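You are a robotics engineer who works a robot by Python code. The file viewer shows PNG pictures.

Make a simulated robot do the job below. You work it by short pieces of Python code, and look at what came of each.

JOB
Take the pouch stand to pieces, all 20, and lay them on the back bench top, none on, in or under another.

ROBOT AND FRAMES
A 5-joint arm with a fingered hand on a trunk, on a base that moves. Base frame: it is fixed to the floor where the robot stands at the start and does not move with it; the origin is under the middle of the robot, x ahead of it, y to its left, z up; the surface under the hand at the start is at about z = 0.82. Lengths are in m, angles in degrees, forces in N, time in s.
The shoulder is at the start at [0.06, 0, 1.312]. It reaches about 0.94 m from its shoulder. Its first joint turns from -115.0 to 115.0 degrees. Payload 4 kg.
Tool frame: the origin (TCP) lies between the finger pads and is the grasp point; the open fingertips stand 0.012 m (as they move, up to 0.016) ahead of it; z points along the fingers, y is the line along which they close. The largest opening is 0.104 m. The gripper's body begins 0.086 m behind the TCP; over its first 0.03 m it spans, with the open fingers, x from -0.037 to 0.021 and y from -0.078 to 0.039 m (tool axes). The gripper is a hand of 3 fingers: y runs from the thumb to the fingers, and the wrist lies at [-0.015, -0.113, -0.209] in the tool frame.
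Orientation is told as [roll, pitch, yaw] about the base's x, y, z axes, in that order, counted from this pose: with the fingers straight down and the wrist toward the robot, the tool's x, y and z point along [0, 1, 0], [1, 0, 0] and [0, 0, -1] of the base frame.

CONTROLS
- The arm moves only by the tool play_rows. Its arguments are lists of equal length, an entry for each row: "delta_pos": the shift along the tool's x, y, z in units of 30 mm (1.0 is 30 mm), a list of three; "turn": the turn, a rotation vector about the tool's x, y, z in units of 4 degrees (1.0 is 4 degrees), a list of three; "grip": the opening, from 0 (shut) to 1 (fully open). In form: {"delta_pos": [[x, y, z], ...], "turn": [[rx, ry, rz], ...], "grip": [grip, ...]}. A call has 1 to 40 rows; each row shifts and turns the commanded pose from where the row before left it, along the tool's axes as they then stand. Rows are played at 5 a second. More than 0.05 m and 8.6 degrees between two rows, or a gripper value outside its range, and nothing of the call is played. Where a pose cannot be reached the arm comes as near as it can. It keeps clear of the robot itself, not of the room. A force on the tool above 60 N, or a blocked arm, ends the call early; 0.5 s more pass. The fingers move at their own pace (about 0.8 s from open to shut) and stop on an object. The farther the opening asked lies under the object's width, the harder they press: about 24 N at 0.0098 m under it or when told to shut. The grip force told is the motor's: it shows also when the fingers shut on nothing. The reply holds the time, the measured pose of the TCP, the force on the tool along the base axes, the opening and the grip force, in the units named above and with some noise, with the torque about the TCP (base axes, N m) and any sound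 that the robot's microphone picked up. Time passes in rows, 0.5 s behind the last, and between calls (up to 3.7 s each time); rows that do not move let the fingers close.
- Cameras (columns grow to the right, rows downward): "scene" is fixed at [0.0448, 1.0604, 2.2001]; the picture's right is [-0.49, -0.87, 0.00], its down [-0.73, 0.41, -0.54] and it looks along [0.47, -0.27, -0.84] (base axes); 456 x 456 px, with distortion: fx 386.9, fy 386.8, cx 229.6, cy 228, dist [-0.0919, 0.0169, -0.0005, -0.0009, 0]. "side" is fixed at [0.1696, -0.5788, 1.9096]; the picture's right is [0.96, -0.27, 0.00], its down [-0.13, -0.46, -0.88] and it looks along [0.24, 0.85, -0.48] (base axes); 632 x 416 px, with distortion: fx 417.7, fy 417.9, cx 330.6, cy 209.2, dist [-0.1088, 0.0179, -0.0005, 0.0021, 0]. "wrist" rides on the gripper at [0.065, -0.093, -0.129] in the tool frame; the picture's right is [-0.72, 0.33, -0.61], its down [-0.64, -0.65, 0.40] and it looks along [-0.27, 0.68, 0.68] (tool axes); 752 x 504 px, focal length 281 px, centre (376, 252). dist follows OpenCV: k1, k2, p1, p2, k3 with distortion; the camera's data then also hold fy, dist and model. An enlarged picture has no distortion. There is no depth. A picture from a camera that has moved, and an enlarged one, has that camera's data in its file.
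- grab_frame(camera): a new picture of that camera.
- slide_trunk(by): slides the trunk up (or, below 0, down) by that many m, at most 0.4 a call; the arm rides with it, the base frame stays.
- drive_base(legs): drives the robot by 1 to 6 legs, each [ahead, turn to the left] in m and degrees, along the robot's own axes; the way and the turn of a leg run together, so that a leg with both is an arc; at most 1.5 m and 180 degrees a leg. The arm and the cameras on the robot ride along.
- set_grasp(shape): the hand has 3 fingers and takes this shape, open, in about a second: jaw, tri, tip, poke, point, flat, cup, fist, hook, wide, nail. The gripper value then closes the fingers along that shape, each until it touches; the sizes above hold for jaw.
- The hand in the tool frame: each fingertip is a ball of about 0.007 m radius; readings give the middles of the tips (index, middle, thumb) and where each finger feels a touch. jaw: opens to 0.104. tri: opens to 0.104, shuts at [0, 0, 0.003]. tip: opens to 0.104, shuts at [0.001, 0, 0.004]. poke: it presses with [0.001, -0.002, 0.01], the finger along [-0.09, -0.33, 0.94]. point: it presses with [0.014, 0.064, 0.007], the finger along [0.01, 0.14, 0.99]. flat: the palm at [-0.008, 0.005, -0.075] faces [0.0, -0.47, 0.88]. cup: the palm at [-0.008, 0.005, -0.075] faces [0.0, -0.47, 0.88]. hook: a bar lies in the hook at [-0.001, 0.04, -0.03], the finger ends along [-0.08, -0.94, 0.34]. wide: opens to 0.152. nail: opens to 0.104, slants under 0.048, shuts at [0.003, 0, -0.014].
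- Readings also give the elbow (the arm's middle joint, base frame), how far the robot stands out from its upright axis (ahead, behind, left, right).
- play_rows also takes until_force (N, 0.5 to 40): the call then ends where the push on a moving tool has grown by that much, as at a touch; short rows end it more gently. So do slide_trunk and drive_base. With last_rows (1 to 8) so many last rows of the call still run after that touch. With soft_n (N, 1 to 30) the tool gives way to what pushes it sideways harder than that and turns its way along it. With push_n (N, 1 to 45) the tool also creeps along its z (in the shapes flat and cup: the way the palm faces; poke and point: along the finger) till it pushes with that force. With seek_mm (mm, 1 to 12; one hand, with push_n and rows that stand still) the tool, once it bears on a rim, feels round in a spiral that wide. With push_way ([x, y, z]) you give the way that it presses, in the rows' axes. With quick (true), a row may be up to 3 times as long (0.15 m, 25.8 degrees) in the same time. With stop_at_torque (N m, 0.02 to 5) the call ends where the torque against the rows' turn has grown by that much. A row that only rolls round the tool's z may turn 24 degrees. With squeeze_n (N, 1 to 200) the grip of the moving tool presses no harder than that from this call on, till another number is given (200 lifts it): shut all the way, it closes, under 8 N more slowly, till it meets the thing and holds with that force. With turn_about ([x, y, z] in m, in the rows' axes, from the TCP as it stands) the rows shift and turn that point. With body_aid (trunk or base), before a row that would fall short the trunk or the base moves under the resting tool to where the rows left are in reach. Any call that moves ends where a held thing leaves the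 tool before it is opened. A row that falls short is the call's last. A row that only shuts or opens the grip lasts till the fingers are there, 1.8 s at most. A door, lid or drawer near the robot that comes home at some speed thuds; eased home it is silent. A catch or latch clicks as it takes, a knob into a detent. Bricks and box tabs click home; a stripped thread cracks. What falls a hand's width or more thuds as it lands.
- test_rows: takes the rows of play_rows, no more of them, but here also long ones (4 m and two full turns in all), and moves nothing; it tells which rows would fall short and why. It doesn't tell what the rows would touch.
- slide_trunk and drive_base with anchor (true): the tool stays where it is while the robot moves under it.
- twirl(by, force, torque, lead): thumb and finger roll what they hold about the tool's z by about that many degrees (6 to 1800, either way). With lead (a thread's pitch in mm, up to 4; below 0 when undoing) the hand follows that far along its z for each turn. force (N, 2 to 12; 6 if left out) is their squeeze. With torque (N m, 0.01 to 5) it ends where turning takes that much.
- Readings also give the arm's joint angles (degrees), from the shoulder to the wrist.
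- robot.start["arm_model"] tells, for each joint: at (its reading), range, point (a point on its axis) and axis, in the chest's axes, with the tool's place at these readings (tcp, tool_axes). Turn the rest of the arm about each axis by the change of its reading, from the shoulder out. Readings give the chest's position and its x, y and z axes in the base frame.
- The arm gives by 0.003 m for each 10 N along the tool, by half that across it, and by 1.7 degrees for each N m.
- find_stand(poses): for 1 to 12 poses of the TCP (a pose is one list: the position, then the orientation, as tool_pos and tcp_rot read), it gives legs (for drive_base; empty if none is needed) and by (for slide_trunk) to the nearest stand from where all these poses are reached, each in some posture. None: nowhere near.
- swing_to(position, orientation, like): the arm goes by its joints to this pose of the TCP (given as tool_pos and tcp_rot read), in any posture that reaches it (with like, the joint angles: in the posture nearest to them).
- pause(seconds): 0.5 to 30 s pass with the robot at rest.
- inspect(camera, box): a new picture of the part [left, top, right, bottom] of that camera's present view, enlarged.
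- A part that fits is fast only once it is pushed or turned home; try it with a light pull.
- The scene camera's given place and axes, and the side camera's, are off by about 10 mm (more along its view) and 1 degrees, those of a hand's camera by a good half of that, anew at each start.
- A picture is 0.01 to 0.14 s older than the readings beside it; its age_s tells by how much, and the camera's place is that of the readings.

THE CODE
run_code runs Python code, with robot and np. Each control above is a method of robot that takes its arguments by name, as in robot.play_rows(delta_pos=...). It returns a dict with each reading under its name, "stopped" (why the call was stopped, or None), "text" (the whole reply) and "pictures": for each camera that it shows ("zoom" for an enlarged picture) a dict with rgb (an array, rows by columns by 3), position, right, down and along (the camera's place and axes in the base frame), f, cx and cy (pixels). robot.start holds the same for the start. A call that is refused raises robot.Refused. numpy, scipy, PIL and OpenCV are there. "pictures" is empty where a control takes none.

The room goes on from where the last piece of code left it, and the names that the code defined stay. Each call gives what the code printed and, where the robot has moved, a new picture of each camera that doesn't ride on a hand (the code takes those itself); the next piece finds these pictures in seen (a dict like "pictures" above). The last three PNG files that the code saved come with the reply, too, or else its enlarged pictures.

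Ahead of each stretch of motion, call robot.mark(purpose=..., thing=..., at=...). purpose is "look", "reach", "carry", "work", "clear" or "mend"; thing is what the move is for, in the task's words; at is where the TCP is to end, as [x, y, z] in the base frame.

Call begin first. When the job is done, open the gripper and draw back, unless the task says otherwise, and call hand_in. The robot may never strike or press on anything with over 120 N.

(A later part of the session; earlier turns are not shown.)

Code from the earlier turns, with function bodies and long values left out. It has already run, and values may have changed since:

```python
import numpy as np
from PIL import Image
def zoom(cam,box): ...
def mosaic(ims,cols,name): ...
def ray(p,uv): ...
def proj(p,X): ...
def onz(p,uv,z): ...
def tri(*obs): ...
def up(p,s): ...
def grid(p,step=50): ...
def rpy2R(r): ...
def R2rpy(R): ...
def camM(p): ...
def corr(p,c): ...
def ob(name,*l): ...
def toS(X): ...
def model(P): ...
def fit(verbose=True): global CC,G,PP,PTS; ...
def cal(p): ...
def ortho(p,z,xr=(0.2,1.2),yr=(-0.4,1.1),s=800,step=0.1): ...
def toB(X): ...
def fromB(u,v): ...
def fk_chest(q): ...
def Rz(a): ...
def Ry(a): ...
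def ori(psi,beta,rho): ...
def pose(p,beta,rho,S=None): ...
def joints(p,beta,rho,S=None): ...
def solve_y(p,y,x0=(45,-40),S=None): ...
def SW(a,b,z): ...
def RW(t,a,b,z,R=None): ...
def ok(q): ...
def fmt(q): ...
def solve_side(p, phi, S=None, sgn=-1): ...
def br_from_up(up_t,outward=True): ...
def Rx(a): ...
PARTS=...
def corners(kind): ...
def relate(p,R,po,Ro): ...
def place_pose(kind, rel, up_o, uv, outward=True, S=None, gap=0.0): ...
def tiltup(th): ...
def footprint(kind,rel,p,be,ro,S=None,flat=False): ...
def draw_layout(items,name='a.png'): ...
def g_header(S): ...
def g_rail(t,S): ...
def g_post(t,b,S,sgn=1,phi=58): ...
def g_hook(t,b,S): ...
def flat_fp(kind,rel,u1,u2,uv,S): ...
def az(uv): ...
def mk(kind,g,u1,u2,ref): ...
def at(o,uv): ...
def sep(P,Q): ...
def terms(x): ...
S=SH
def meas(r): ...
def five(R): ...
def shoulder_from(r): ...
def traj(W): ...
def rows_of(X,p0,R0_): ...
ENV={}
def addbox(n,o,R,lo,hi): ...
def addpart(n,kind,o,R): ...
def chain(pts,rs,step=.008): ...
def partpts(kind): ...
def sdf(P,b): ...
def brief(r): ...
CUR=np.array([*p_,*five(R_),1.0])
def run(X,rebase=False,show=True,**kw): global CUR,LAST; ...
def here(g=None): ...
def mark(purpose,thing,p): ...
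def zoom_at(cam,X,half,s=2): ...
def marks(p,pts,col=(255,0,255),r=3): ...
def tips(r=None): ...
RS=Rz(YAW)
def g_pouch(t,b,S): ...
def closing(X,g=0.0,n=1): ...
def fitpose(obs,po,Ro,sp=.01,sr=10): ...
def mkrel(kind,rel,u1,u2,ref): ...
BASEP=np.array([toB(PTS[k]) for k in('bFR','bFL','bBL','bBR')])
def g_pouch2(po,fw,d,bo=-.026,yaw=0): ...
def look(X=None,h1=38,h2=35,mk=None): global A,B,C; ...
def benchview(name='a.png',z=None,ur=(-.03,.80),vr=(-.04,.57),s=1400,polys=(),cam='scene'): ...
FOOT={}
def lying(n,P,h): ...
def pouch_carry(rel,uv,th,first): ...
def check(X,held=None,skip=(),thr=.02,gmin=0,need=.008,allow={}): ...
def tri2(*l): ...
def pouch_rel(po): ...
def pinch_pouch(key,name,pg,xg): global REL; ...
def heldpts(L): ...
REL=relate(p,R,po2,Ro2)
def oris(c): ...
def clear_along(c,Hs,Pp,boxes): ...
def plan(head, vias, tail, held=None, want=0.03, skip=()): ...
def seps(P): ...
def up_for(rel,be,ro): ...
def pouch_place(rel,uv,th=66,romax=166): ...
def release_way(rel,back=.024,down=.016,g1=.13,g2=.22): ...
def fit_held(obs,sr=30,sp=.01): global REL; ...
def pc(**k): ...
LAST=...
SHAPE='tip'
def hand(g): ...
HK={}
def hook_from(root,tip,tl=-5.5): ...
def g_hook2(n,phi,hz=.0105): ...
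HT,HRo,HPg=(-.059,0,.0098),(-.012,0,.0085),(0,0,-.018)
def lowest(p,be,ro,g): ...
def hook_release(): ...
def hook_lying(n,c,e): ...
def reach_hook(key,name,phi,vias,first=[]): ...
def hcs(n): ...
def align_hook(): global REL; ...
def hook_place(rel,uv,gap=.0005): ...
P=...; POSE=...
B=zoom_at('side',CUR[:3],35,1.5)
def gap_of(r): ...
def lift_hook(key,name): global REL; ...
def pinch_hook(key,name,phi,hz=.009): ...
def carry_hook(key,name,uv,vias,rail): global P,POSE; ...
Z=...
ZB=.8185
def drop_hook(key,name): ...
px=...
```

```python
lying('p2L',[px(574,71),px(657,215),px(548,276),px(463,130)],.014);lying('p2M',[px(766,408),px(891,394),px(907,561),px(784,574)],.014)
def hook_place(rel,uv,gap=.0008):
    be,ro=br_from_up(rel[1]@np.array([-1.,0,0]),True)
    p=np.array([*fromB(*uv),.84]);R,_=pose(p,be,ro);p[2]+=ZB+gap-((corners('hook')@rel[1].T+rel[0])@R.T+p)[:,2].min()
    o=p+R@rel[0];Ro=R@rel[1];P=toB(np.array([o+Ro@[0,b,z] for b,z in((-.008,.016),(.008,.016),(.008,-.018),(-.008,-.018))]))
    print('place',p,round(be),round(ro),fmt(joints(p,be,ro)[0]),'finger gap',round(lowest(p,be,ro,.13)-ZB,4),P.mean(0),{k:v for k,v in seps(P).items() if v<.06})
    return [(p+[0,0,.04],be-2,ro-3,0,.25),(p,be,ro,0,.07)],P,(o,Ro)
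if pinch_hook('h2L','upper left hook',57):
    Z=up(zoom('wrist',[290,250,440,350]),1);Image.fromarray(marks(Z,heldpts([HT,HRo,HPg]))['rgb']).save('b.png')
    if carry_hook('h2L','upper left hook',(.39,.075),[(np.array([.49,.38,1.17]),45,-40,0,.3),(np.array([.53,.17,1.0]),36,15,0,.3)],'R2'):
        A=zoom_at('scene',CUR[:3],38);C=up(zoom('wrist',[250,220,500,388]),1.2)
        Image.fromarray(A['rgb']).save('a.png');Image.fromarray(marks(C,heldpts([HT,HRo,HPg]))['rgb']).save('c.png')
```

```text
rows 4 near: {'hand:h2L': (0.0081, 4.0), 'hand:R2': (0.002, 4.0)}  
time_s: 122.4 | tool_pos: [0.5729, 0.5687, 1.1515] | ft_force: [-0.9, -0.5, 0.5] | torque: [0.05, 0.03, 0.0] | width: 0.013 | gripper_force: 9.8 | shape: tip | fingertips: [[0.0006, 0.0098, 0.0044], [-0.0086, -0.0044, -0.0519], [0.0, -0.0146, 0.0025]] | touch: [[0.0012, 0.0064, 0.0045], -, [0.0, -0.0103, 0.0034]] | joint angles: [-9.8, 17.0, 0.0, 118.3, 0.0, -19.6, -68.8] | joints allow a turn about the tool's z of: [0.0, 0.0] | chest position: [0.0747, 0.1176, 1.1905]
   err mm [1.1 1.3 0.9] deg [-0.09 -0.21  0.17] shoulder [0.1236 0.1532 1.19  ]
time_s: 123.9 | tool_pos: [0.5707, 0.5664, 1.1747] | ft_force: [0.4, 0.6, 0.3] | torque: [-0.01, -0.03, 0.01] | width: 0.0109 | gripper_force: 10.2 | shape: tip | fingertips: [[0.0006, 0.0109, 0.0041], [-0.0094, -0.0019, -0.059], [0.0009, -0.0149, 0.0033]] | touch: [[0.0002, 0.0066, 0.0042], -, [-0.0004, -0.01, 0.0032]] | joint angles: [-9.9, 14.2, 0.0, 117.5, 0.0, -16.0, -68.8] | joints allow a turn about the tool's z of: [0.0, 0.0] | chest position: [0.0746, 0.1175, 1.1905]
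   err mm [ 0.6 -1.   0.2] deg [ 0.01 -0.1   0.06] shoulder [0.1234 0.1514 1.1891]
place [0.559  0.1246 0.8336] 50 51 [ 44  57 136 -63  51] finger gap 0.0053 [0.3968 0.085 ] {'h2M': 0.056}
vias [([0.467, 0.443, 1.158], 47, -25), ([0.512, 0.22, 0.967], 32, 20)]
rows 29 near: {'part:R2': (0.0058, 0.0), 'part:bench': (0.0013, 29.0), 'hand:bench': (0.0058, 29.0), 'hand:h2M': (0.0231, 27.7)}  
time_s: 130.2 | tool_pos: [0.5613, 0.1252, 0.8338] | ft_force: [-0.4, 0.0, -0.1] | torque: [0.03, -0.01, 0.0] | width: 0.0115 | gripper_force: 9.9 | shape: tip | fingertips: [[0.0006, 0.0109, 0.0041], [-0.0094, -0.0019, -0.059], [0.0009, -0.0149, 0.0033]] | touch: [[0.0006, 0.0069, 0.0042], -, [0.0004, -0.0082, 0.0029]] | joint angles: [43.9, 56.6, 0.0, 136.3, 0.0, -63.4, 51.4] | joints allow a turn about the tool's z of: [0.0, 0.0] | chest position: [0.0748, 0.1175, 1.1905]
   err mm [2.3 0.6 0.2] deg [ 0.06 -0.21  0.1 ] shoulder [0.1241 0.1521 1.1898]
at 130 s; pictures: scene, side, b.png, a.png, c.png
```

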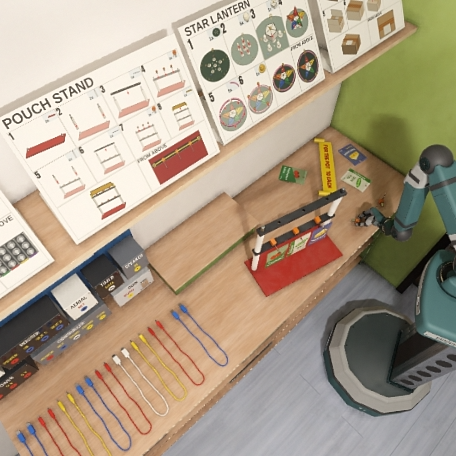

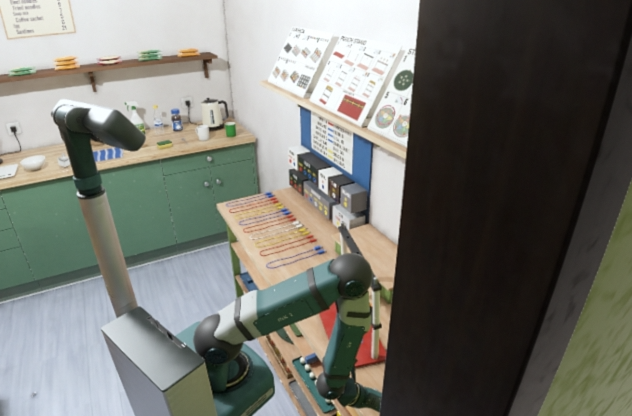

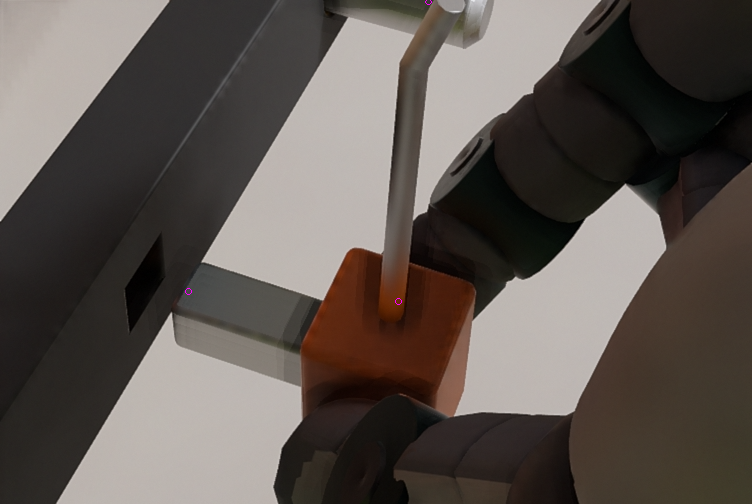

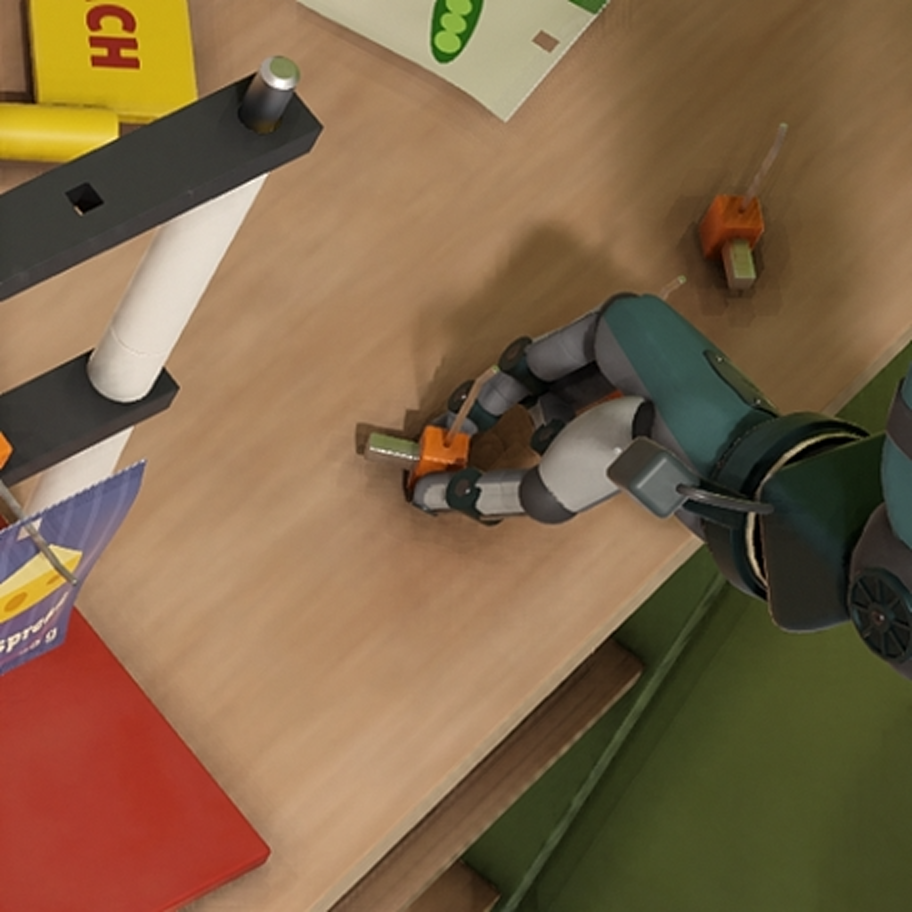

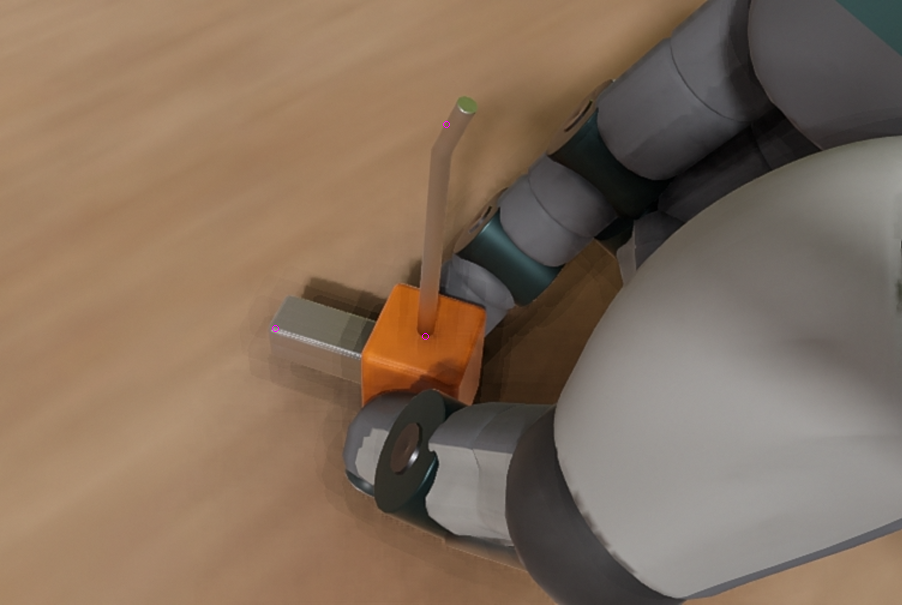

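```python
def drop_hook(key,name,more=[]):
    p=CUR[:3].copy();be,ro=CUR[3:5];R,_=pose(p,be,ro);xh=R[:,0].copy();xh[2]=0;xh/=np.linalg.norm(xh)
    addpart(key,'hook',*POSE);FOOT[key]=P
    X=traj([here(.12),(p+[0,0,.001],be,ro,.27,.02),(p+[0,0,.03]-xh*.002,be-1,ro,.31,.1),(p+[0,0,.085]-xh*.004,be-7,ro-5,.33,.2)]+more)
    if not check(X,allow={'hand:bench':.002,'hand:'+key:-.003}): return False
    mark('clear',name,X[-1,:3]);return run(X)['stopped'] is None
def shape(s,name,at):
    global SHAPE,LAST
    SHAPE=s;x=CUR.copy();x[5]=1
    if not check(np.array([x]),need=.015): return False
    mark('reach',name,at);LAST=robot.set_grasp(shape=s);CUR[5]=1;print(LAST['fingertips'],LAST['stopped']);return True
RP={2:(SW(-.0232,0,1.1397),RS@Ry(-5))}
def g_rail2(t,d=.0025):
    po,Ro=RP[t];p=po+Ro@[0,0,-d];x,_=solve_y(p,Ro[:,0],(45,40));return p,x
addpart('R2','rail',*RP[2])
if drop_hook('h2L','upper left hook',[(CUR[:3]+[0,.02,.17],38,44,.6,.25)]) and shape('jaw','upper rail',g_rail2(2)[0]):
    pg,xg=g_rail2(2);Rg,_=pose(pg,*xg);pre=pg-Rg[:,2]*.015+[0,0,.018]
    W=plan([here()],[(np.array([.545,.27,1.19]),42,42,.6,.3)],[(pre+[-.003,-.015,.018],*xg,.46,.25),(pre,*xg,.44,.1)]);X=traj(W)
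    if check(X,thr=.025):
        mark('reach','upper rail',pg);r=run(X)
        rc=lambda t:[RP[t][0]+RP[t][1]@[a,b,z] for a,z in((-.0125,0),(.0125,0),(-.0125,-.013)) for b in(-.179,0,.179)]
        look(h1=55,h2=50,mk=rc(2)+list(tips()))
```

```text
rows 8 near: {'hand:bench': (0.0058, 0.0), 'hand:h2L': (-0.0013, 0.0)}  
time_s: 132.7 | tool_pos: [0.5596, 0.1438, 1.0035] | ft_force: [0.3, -0.6, -0.2] | torque: [0.02, -0.02, -0.03] | width: 0.0601 | gripper_force: 0.0 | shape: tip | fingertips: [[0.0005, 0.0381, 0.0038], [-0.0083, -0.0036, -0.0478], [-0.0001, -0.0388, 0.0025]] | joint angles: [41.2, 15.1, 0.0, 141.1, 0.0, -14.5, 44.0] | joints allow a turn about the tool's z of: [0.0, 0.0] | chest position: [0.0748, 0.1175, 1.1904]
   err mm [ 0.6 -0.8 -0.1] deg [ 0.   -0.29 -0.1 ] shoulder [0.1221 0.1516 1.1889]
rows 0 near: {}  
[[0.0058, 0.058, 0.0032], [-0.0115, 0.053, 0.0047], [0.001, -0.0584, 0.0025]] None
vias [([0.566, 0.321, 1.194], 48, 41)]
rows 12 near: {'hand:T2R': (0.0241, 6.7), 'hand:R2': (0.0199, 12.0)}  
time_s: 136.6 | tool_pos: [0.5725, 0.4597, 1.1687] | ft_force: [-0.8, -0.1, 0.2] | torque: [-0.06, -0.03, -0.02] | width: 0.0454 | gripper_force: 0.1 | shape: jaw | fingertips: [[0.006, 0.0298, 0.0044], [-0.0113, 0.0303, 0.0037], [0.0005, -0.0309, 0.0028]] | joint angles: [4.9, 6.0, 0.0, 123.0, 0.0, 0.1, 41.1] | joints allow a turn about the tool's z of: [0.0, 0.0] | chest position: [0.0746, 0.1175, 1.1905]
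   err mm [-1.2  0.9  0.7] deg [-0.14 -0.1   0.28] shoulder [0.1221 0.1528 1.1905]
at 137 s; pictures: scene, side, a.png, b.png, c.png
```

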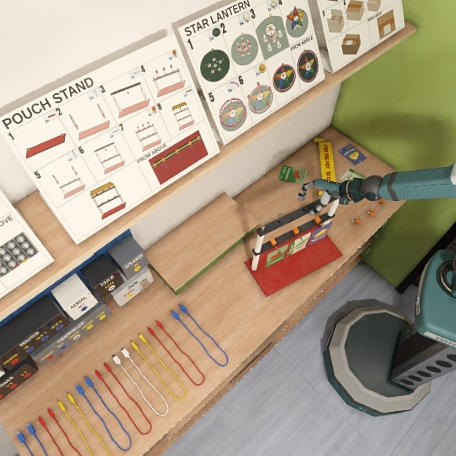

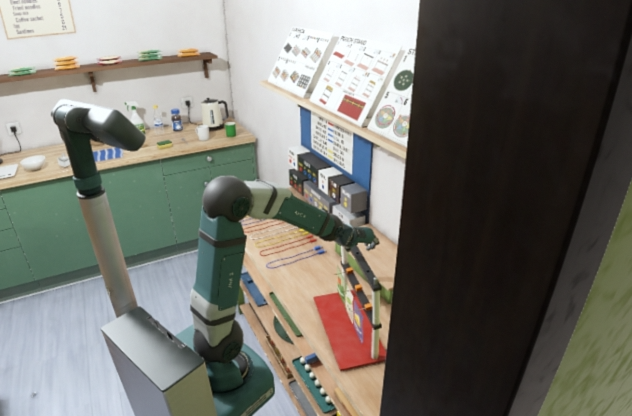

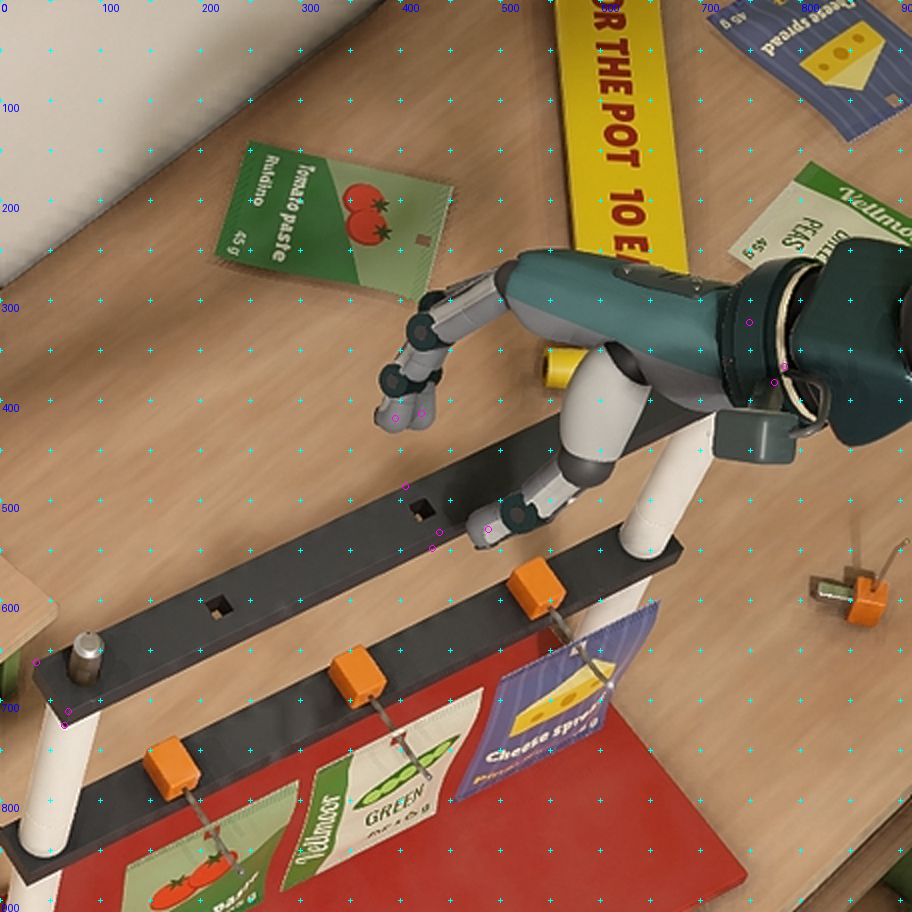

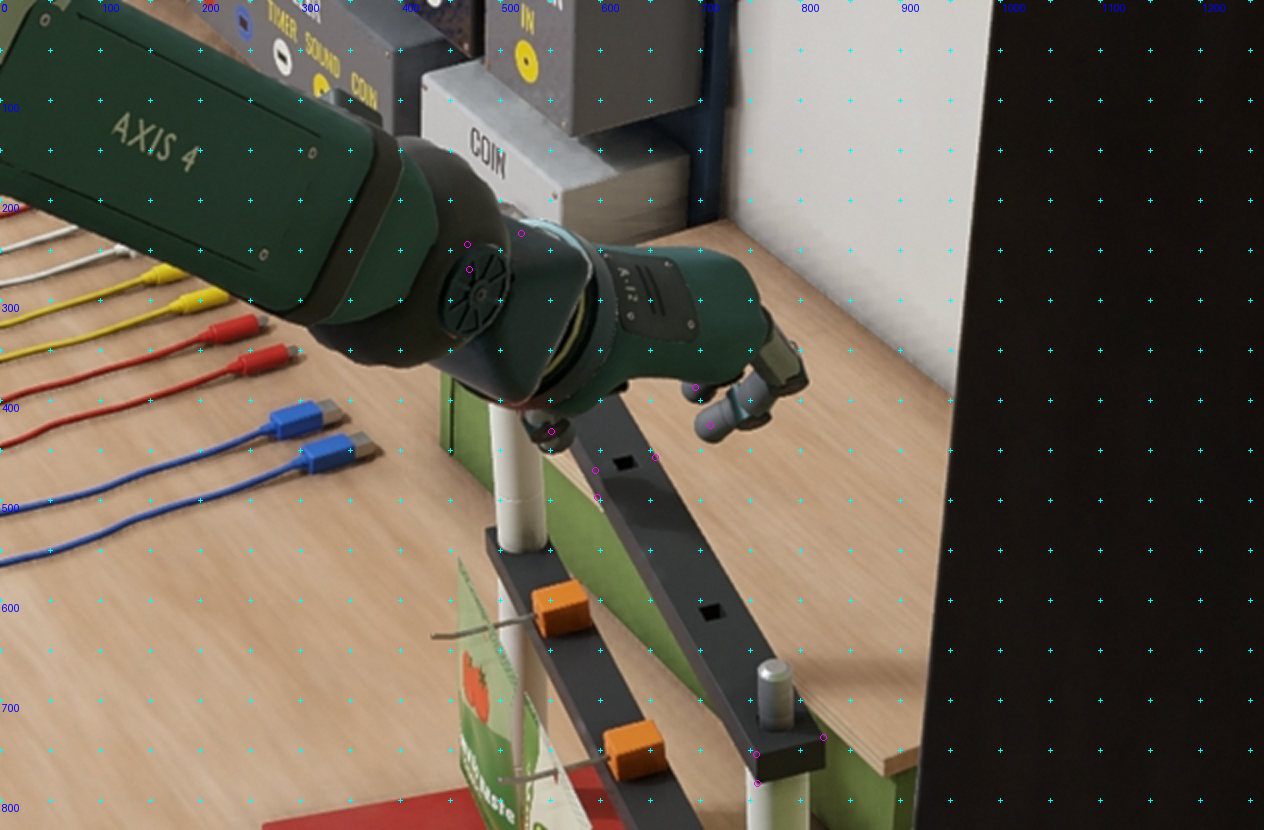

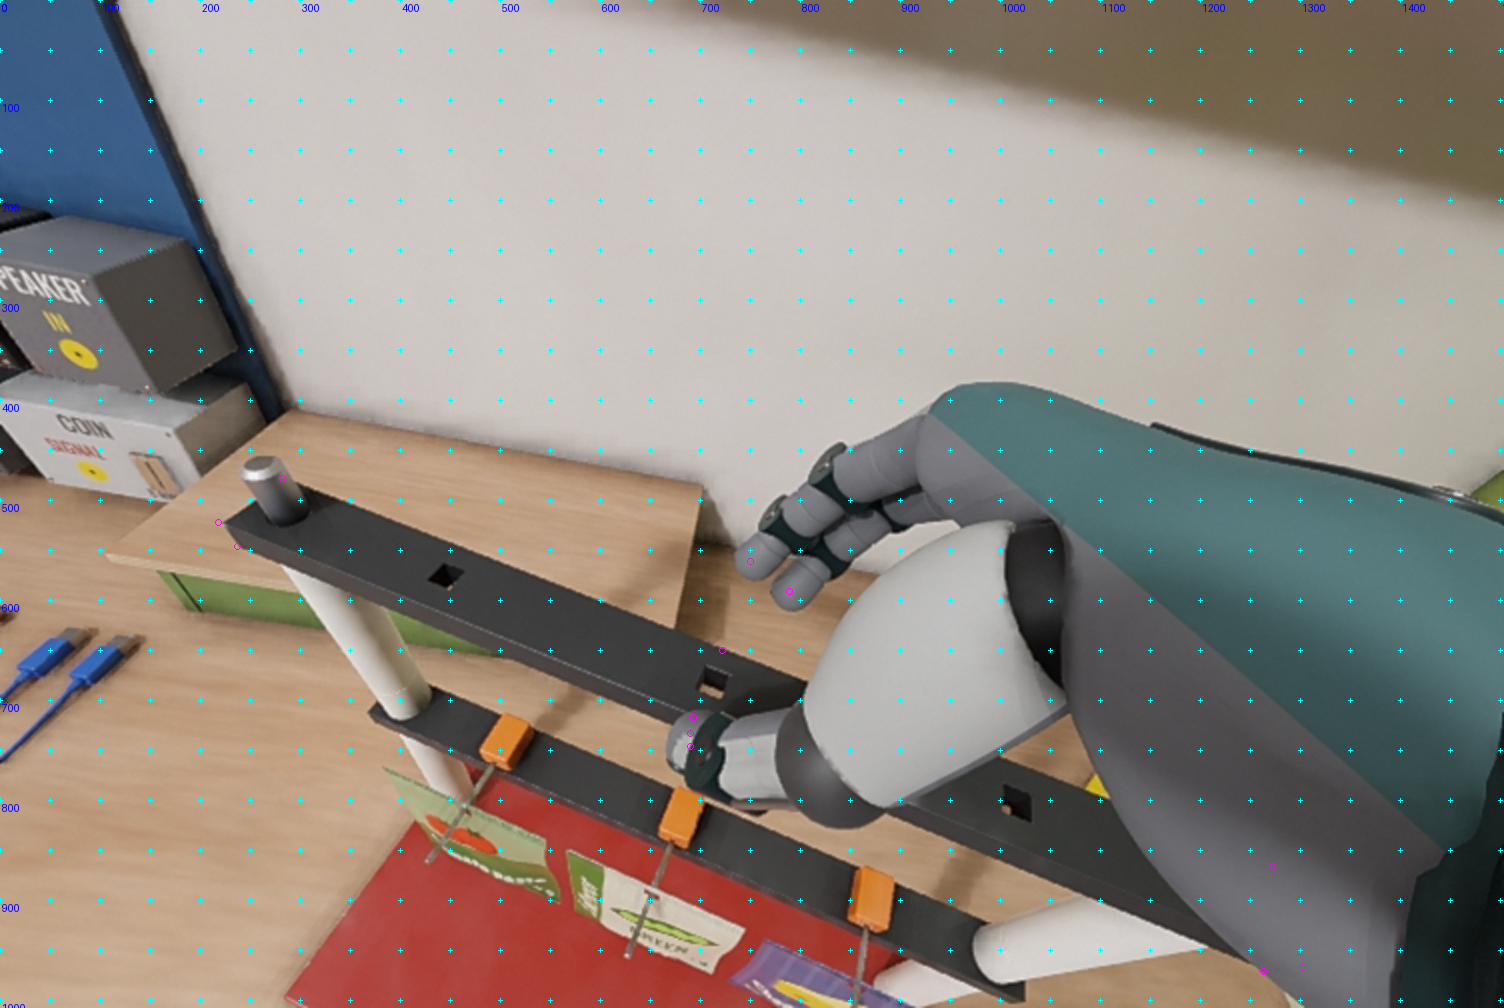

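```python
def take_rail(t,name):
    global REL
    pg,xg=g_rail2(t);X=traj([here(),(pg,*xg,.38,.06)])
    if not check(X,thr=.01,need=0.002): return False
    mark('reach',name,pg);r=run(closing(X),squeeze_n=18)
    if r['stopped'] or not .018<r['width']<.029: return False
    REL=relate(CUR[:3],pose(CUR[:3],*CUR[3:5])[0],*RP[t]);ENV.pop('R%d'%t)
    e=CUR[:3]+Ry(-3.5)[:,2]*.046
    mark('work',name+': lift it off the post pegs',e);r=run(traj([here(),(e,CUR[3],CUR[4],0,.05)]),until_force=4);return r['stopped'] is None
RC=[(a,b,z) for a,z in((-.0125,0),(.0125,0),(-.0125,-.013)) for b in(-.179,.179)]
print(take_rail(2,'upper rail'))
look(X=CUR[:3]-[0,0,.06],h1=60,h2=55,mk=heldpts(RC))
```

```text
rows 4 near: {'hand:R2': (0.0073, 4.0)}  
time_s: 139.2 | tool_pos: [0.5768, 0.4669, 1.1359] | ft_force: [0.0, -0.1, 0.1] | torque: [0.02, -0.04, -0.04] | width: 0.0212 | gripper_force: 17.6 | shape: jaw | fingertips: [[0.0057, 0.016, 0.0041], [-0.0121, 0.017, 0.004], [-0.0005, -0.0189, 0.0031]] | touch: [[0.0065, 0.0119, 0.0039], [-0.0114, 0.0117, 0.0035], [0.0004, -0.0135, 0.0033]] | joint angles: [4.4, 10.1, 0.0, 124.0, 0.0, -5.0, 41.5] | joints allow a turn about the tool's z of: [0.0, 0.0] | chest position: [0.0747, 0.1175, 1.1904]
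   err mm [ 1.8  0.4 -1.3] deg [ 0.06  0.1  -0.03] shoulder [0.1245 0.1532 1.1894]
time_s: 141.5 | tool_pos: [0.5722, 0.4677, 1.1834] | ft_force: [0.2, -0.2, -1.5] | torque: [0.01, 0.01, 0.03] | width: 0.0204 | gripper_force: 17.7 | shape: jaw | fingertips: [[0.0057, 0.016, 0.0041], [-0.0121, 0.017, 0.004], [-0.0005, -0.0189, 0.0031]] | touch: [[0.0061, 0.0119, 0.0041], [-0.0104, 0.0124, 0.0043], [-0.0005, -0.0144, 0.003]] | joint angles: [4.2, 5.1, 0.0, 121.3, 0.0, 2.7, 41.6] | joints allow a turn about the tool's z of: [0.0, 0.0] | chest position: [0.0746, 0.1175, 1.1904]
   err mm [0.1 1.2 0.3] deg [ 0.16  0.1  -0.07] shoulder [0.1226 0.1534 1.1901]
True
at 142 s; pictures: scene, side, a.png, b.png, c.png
```

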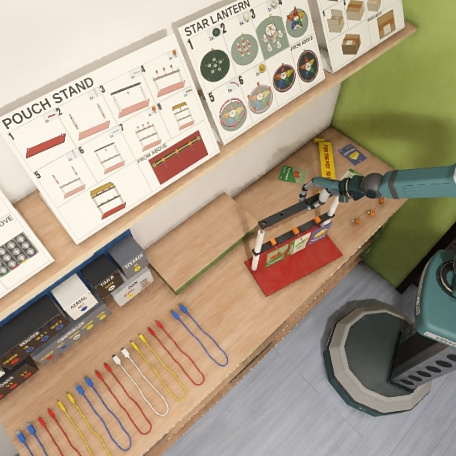

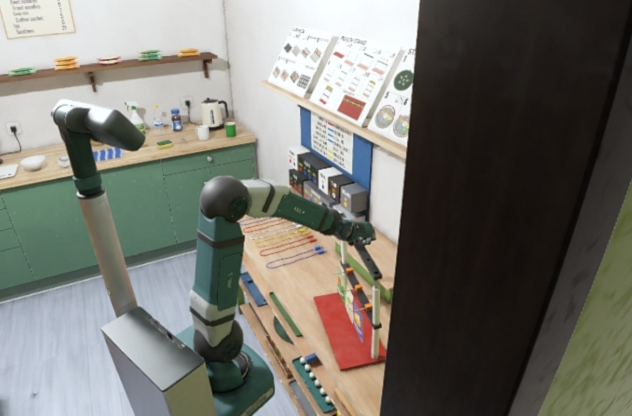

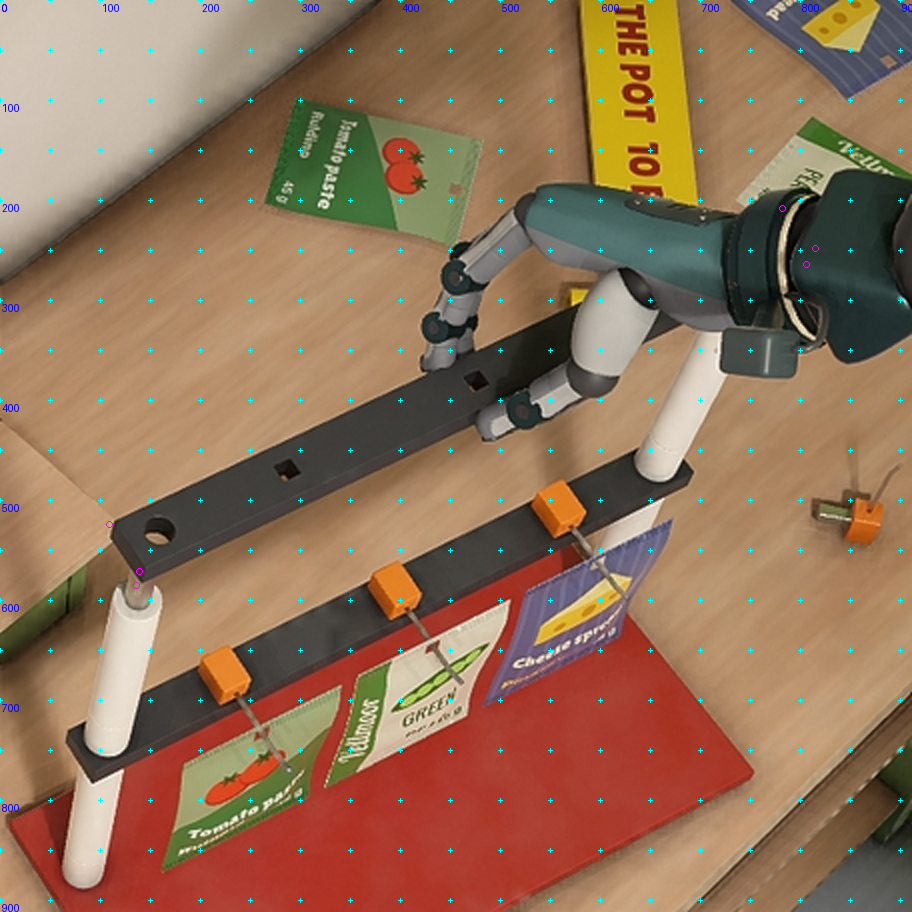

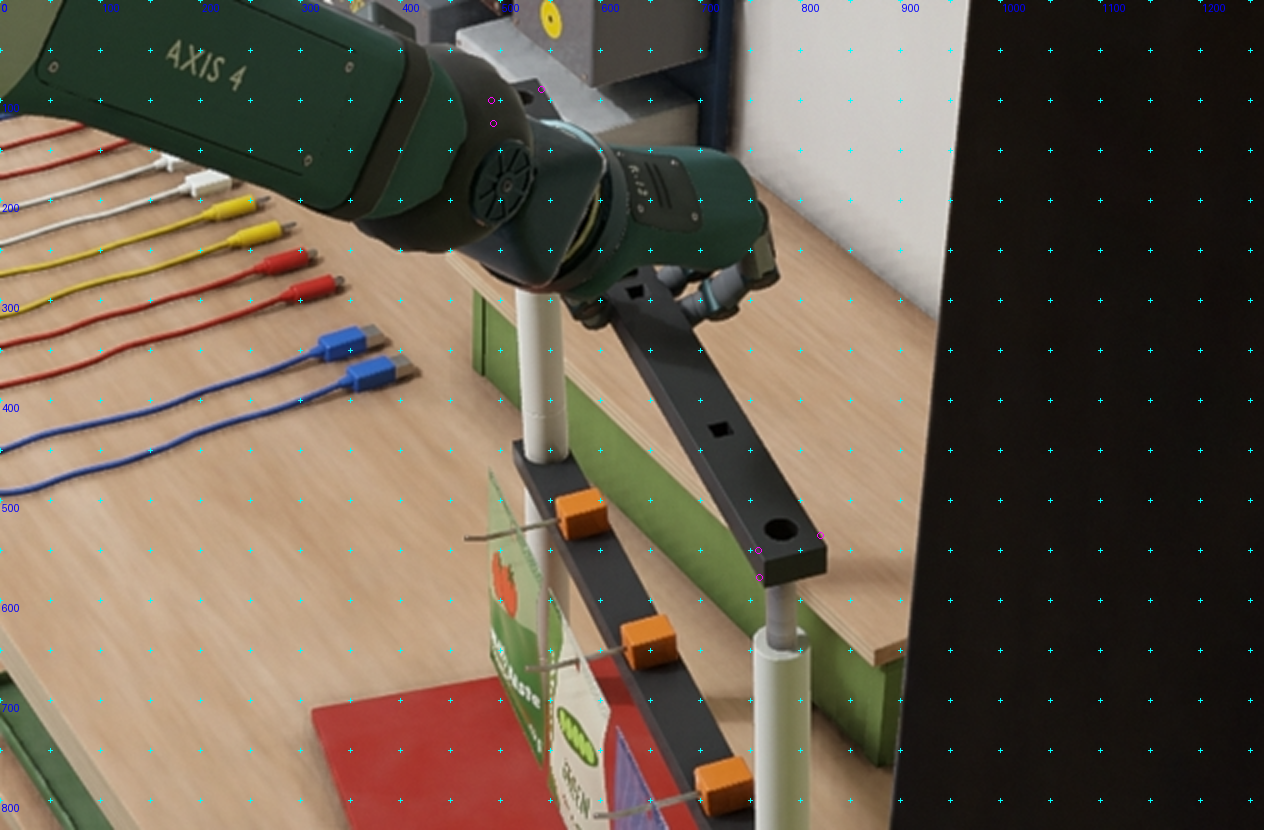

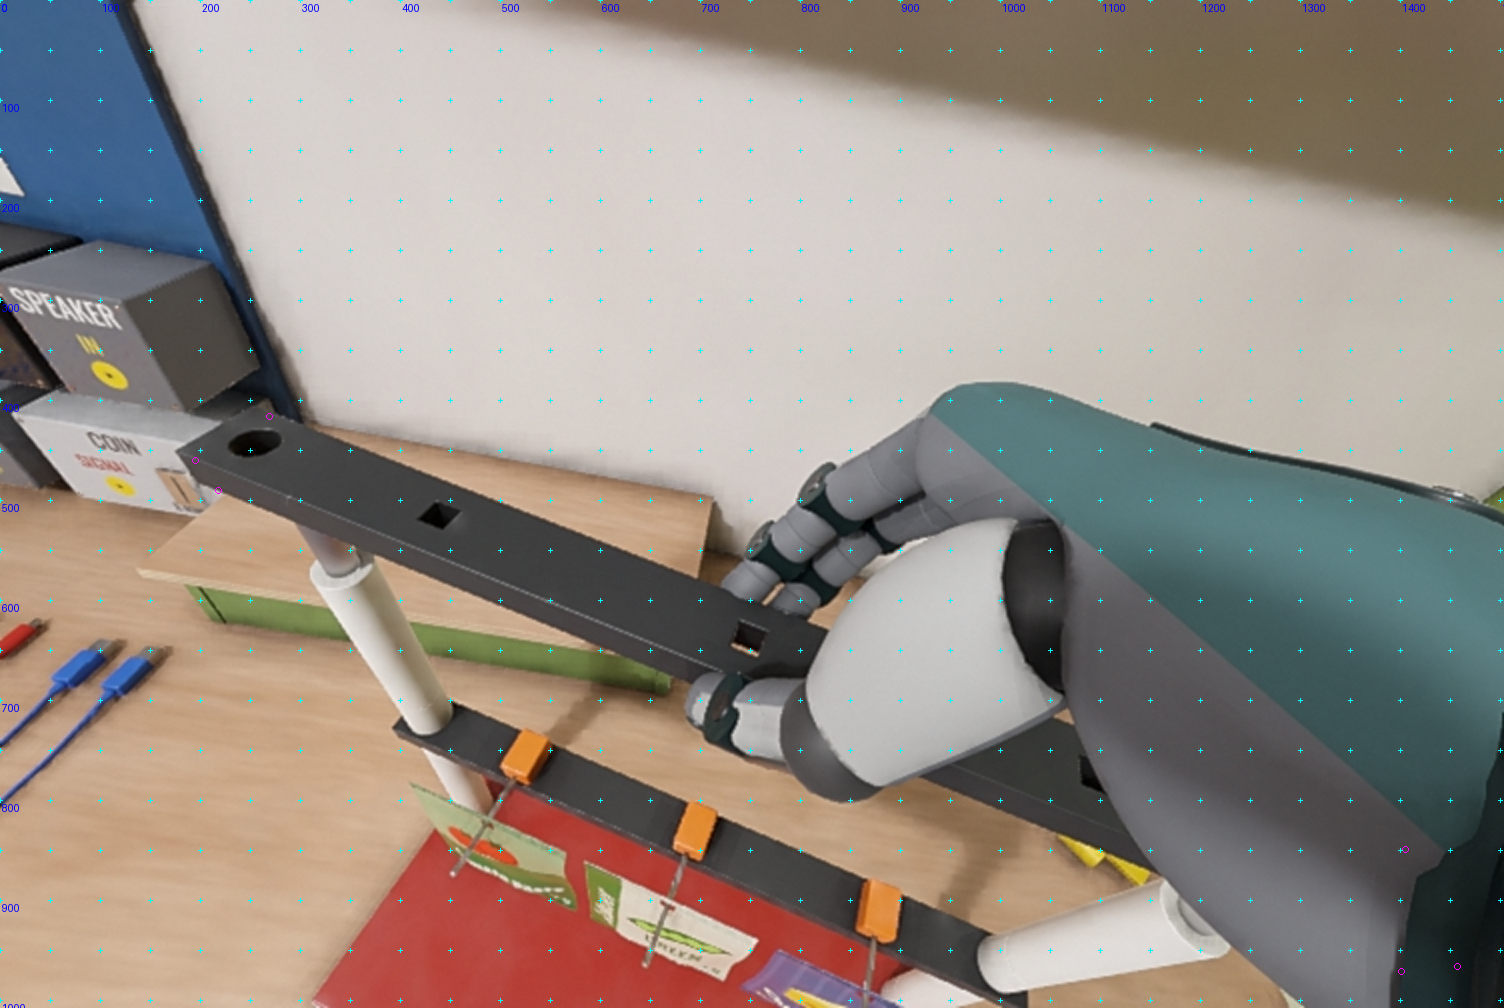

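```python
fit_held([((-.0125,.179,0),A,(144,567)),((-.0125,.179,0),C,(179,449)),((.0125,.179,0),A,(112,523)),((.0125,.179,0),B,(538,79)),((-.0125,-.179,0),B,(764,560)),((.0125,-.179,0),B,(826,545)),((-.0125,-.179,-.013),B,(764,586)),((0,.165,0),C,(254,443)),((0,.165,0),A,(160,530)),((0,0,0),C,(749,636)),((0,0,0),A,(477,381))],sr=3,sp=.002)
FOOT['base']=BASEP
def rail_place(rel,uv):
    pp,be,ro=place_pose('rail',rel,(0,0,1),uv,gap=0);lh=lowest(pp,be,ro,.22)-ZB;gap=max(0,.0005-lh);pp[2]+=gap
    R,_=pose(pp,be,ro);o=pp+R@rel[0];Ro=R@rel[1];P=toB(np.array([o+Ro@[a,b,0] for a,b in((-.0125,-.179),(-.0125,.179),(.0125,.179),(.0125,-.179))]))
    print('place',pp,round(be),round(ro),'rail gap',round(gap,4),P.round(3).tolist(),{k:v for k,v in seps(P).items() if v<.06})
    return [(pp+[0,0,.06],be,ro,0,.25),(pp+[0,0,.004],be,ro,0,.1)],P,(o-[0,0,gap],Ro)
for uv in ((.43,.235),(.435,.245)): rail_place(REL,uv)
tail,P,POSE=rail_place(REL,(.432,.24))
W=plan([here(),(CUR[:3]+[.008,-.004,.022],CUR[3]-1,CUR[4],0,.15)],[(np.array([.67,.28,1.2]),45,43,0,.25),(np.array([.71,.2,1.05]),45,44,0,.25)],tail,('rail',REL))
X=traj(W)
if check(X,('rail',REL),thr=.03,gmin=.22,allow={'part:bench':0,'hand:bench':0,'part:T2R':.001,'part:T2L':.001}):
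    mark('carry','upper rail to the bench top',tail[-1][0]-[0,0,.004]);r=run(X)
    if r['stopped'] is None: r=run(traj([here(),(CUR[:3]-[0,0,.006],CUR[3],CUR[4],0,.02)]),until_force=1.5)
    A=zoom_at('scene',CUR[:3],50);C=up(robot.grab_frame(camera='wrist')['pictures']['wrist'],2)
    Image.fromarray(A['rgb']).save('a.png');Image.fromarray(marks(C,heldpts(RC))['rgb']).save('c.png')
```

```text
shift mm [-0.  -0.3  0.6] turn [1.8 0.4 0.8] res mm [ 0.6  0.1 -0.4  0.2  0.9 -0.7 -0.4  0.3 -0.  -0.1 -0.2 -0.1  0.1 -0.   1.  -0.7 -0.9  0.4 -0.2  0.3 -0.8  0.1]
[ 0.0014  0.     -0.0028] [[0.01, 0.87, 0.49], [1.0, -0.01, 0.01], [0.01, 0.49, -0.87]]
place [0.7055 0.2007 0.8347] 46 43 rail gap 0.0063 [[0.31, 0.101], [0.567, 0.351], [0.55, 0.369], [0.293, 0.119]] {'H': 0.041, 'h2M': 0.016}
place [0.714  0.2079 0.8347] 46 43 rail gap 0.0063 [[0.314, 0.113], [0.574, 0.359], [0.556, 0.377], [0.296, 0.131]] {'H': 0.037, 'h2M': 0.028}
place [0.7099 0.2038 0.8347] 46 43 rail gap 0.0063 [[0.311, 0.107], [0.57, 0.355], [0.553, 0.373], [0.294, 0.125]] {'H': 0.039, 'h2M': 0.022}
vias [([0.665, 0.372, 1.186], 41, 38), ([0.705, 0.252, 1.027], 39, 42)]
rows 16 near: {'part:T2R': (-0.0002, 0.0), 'part:T2L': (0.0105, 0.0), 'hand:T2R': (0.0238, 16.0), 'hand:R1': (0.0205, 16.0), 'hand:H': (0.0096, 16.0), 'hand:bench': (0.005, 16.0), 'part:bench': (0.0108, 16.0), 'part:h2M': (0.024, 16.0), 'hand:T1R': (0.0257, 16.0)}  TOO NEAR {'part:T2R': (-0.0002, 0.0)}
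at 142 s; pictures: none, as the robot has not moved
```

```python
PARTS['post']=[((-.011,-.011,0),(.011,.011,.141)),((-.006,-.006,.141),(.006,.006,.178))]
for t in (1,2):
    for s_,b in (('R',-.165),('L',.165)): addpart('T%d%s'%(t,s_),'post',*g_post(t,b,S)[2:])
if check(X,('rail',REL),thr=.03,gmin=.22,allow={'part:bench':0,'hand:bench':0,'part:T2R':.001,'part:T2L':.001}):
    mark('carry','upper rail to the bench top',tail[-1][0]-[0,0,.004]);r=run(X)
    if r['stopped'] is None: r=run(traj([here(),(CUR[:3]-[0,0,.006],CUR[3],CUR[4],0,.02)]),until_force=1.5)
    A=zoom_at('scene',CUR[:3],50);C=up(robot.grab_frame(camera='wrist')['pictures']['wrist'],2)
    Image.fromarray(A['rgb']).save('a.png');Image.fromarray(marks(C,heldpts(RC))['rgb']).save('c.png')
```

```text
rows 16 near: {'part:T2R': (0.0048, 0.0), 'part:T2L': (0.0155, 0.0), 'hand:T2R': (0.0238, 16.0), 'hand:R1': (0.0205, 16.0), 'hand:H': (0.0096, 16.0), 'hand:bench': (0.005, 16.0), 'part:bench': (0.0108, 16.0), 'part:h2M': (0.024, 16.0), 'hand:T1R': (0.0257, 16.0)}  
time_s: 145.0 | tool_pos: [0.7118, 0.2051, 0.8392] | ft_force: [-0.3, -0.8, -1.6] | torque: [-0.02, 0.03, -0.01] | width: 0.0208 | gripper_force: 17.7 | shape: jaw | fingertips: [[0.0057, 0.016, 0.0041], [-0.0108, 0.0162, 0.0031], [0.0014, -0.0188, 0.0026]] | touch: [[0.0063, 0.0124, 0.0038], [-0.0112, 0.0107, 0.0024], [0.0011, -0.0134, 0.0032]] | joint angles: [33.8, 56.5, 0.0, 108.6, 0.0, -31.3, 42.4] | joints allow a turn about the tool's z of: [0.0, 0.0] | chest position: [0.0749, 0.1174, 1.1904]
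   err mm [1.9 1.3 0.5] deg [-0.02 -0.02  0.15] shoulder [0.1232 0.1523 1.1906]
time_s: 146.1 | tool_pos: [0.7116, 0.2035, 0.8369] | ft_force: [1.1, 0.7, 0.8] | torque: [-0.03, -0.03, -0.02] | width: 0.0199 | gripper_force: 18.1 | shape: jaw | fingertips: [[0.0057, 0.016, 0.0041], [-0.0105, 0.017, 0.0036], [0.0002, -0.0189, 0.0032]] | touch: [[0.0053, 0.012, 0.0043], [-0.0113, 0.0135, 0.0057], [0.0002, -0.0139, 0.0032]] | joint angles: [33.9, 56.7, 0.0, 108.5, 0.0, -31.4, 42.4] | joints allow a turn about the tool's z of: [0.0, 0.0] | chest position: [0.0747, 0.1175, 1.1905] | stopped in row 3: the force on the tool changed by as much as was asked; the commanded pose now lies on the row's line, as far along as the tool got
   err mm [ 1.7 -0.3  4.2] deg [-0.15 -0.05  0.15] shoulder [0.1229 0.1517 1.1894]
STOPPED stopped in row 3: the force on the tool changed by as much as was asked; the commanded pose now lies on the row's line, as far along as the tool got
at 146 s; pictures: scene, side, a.png, c.png
```

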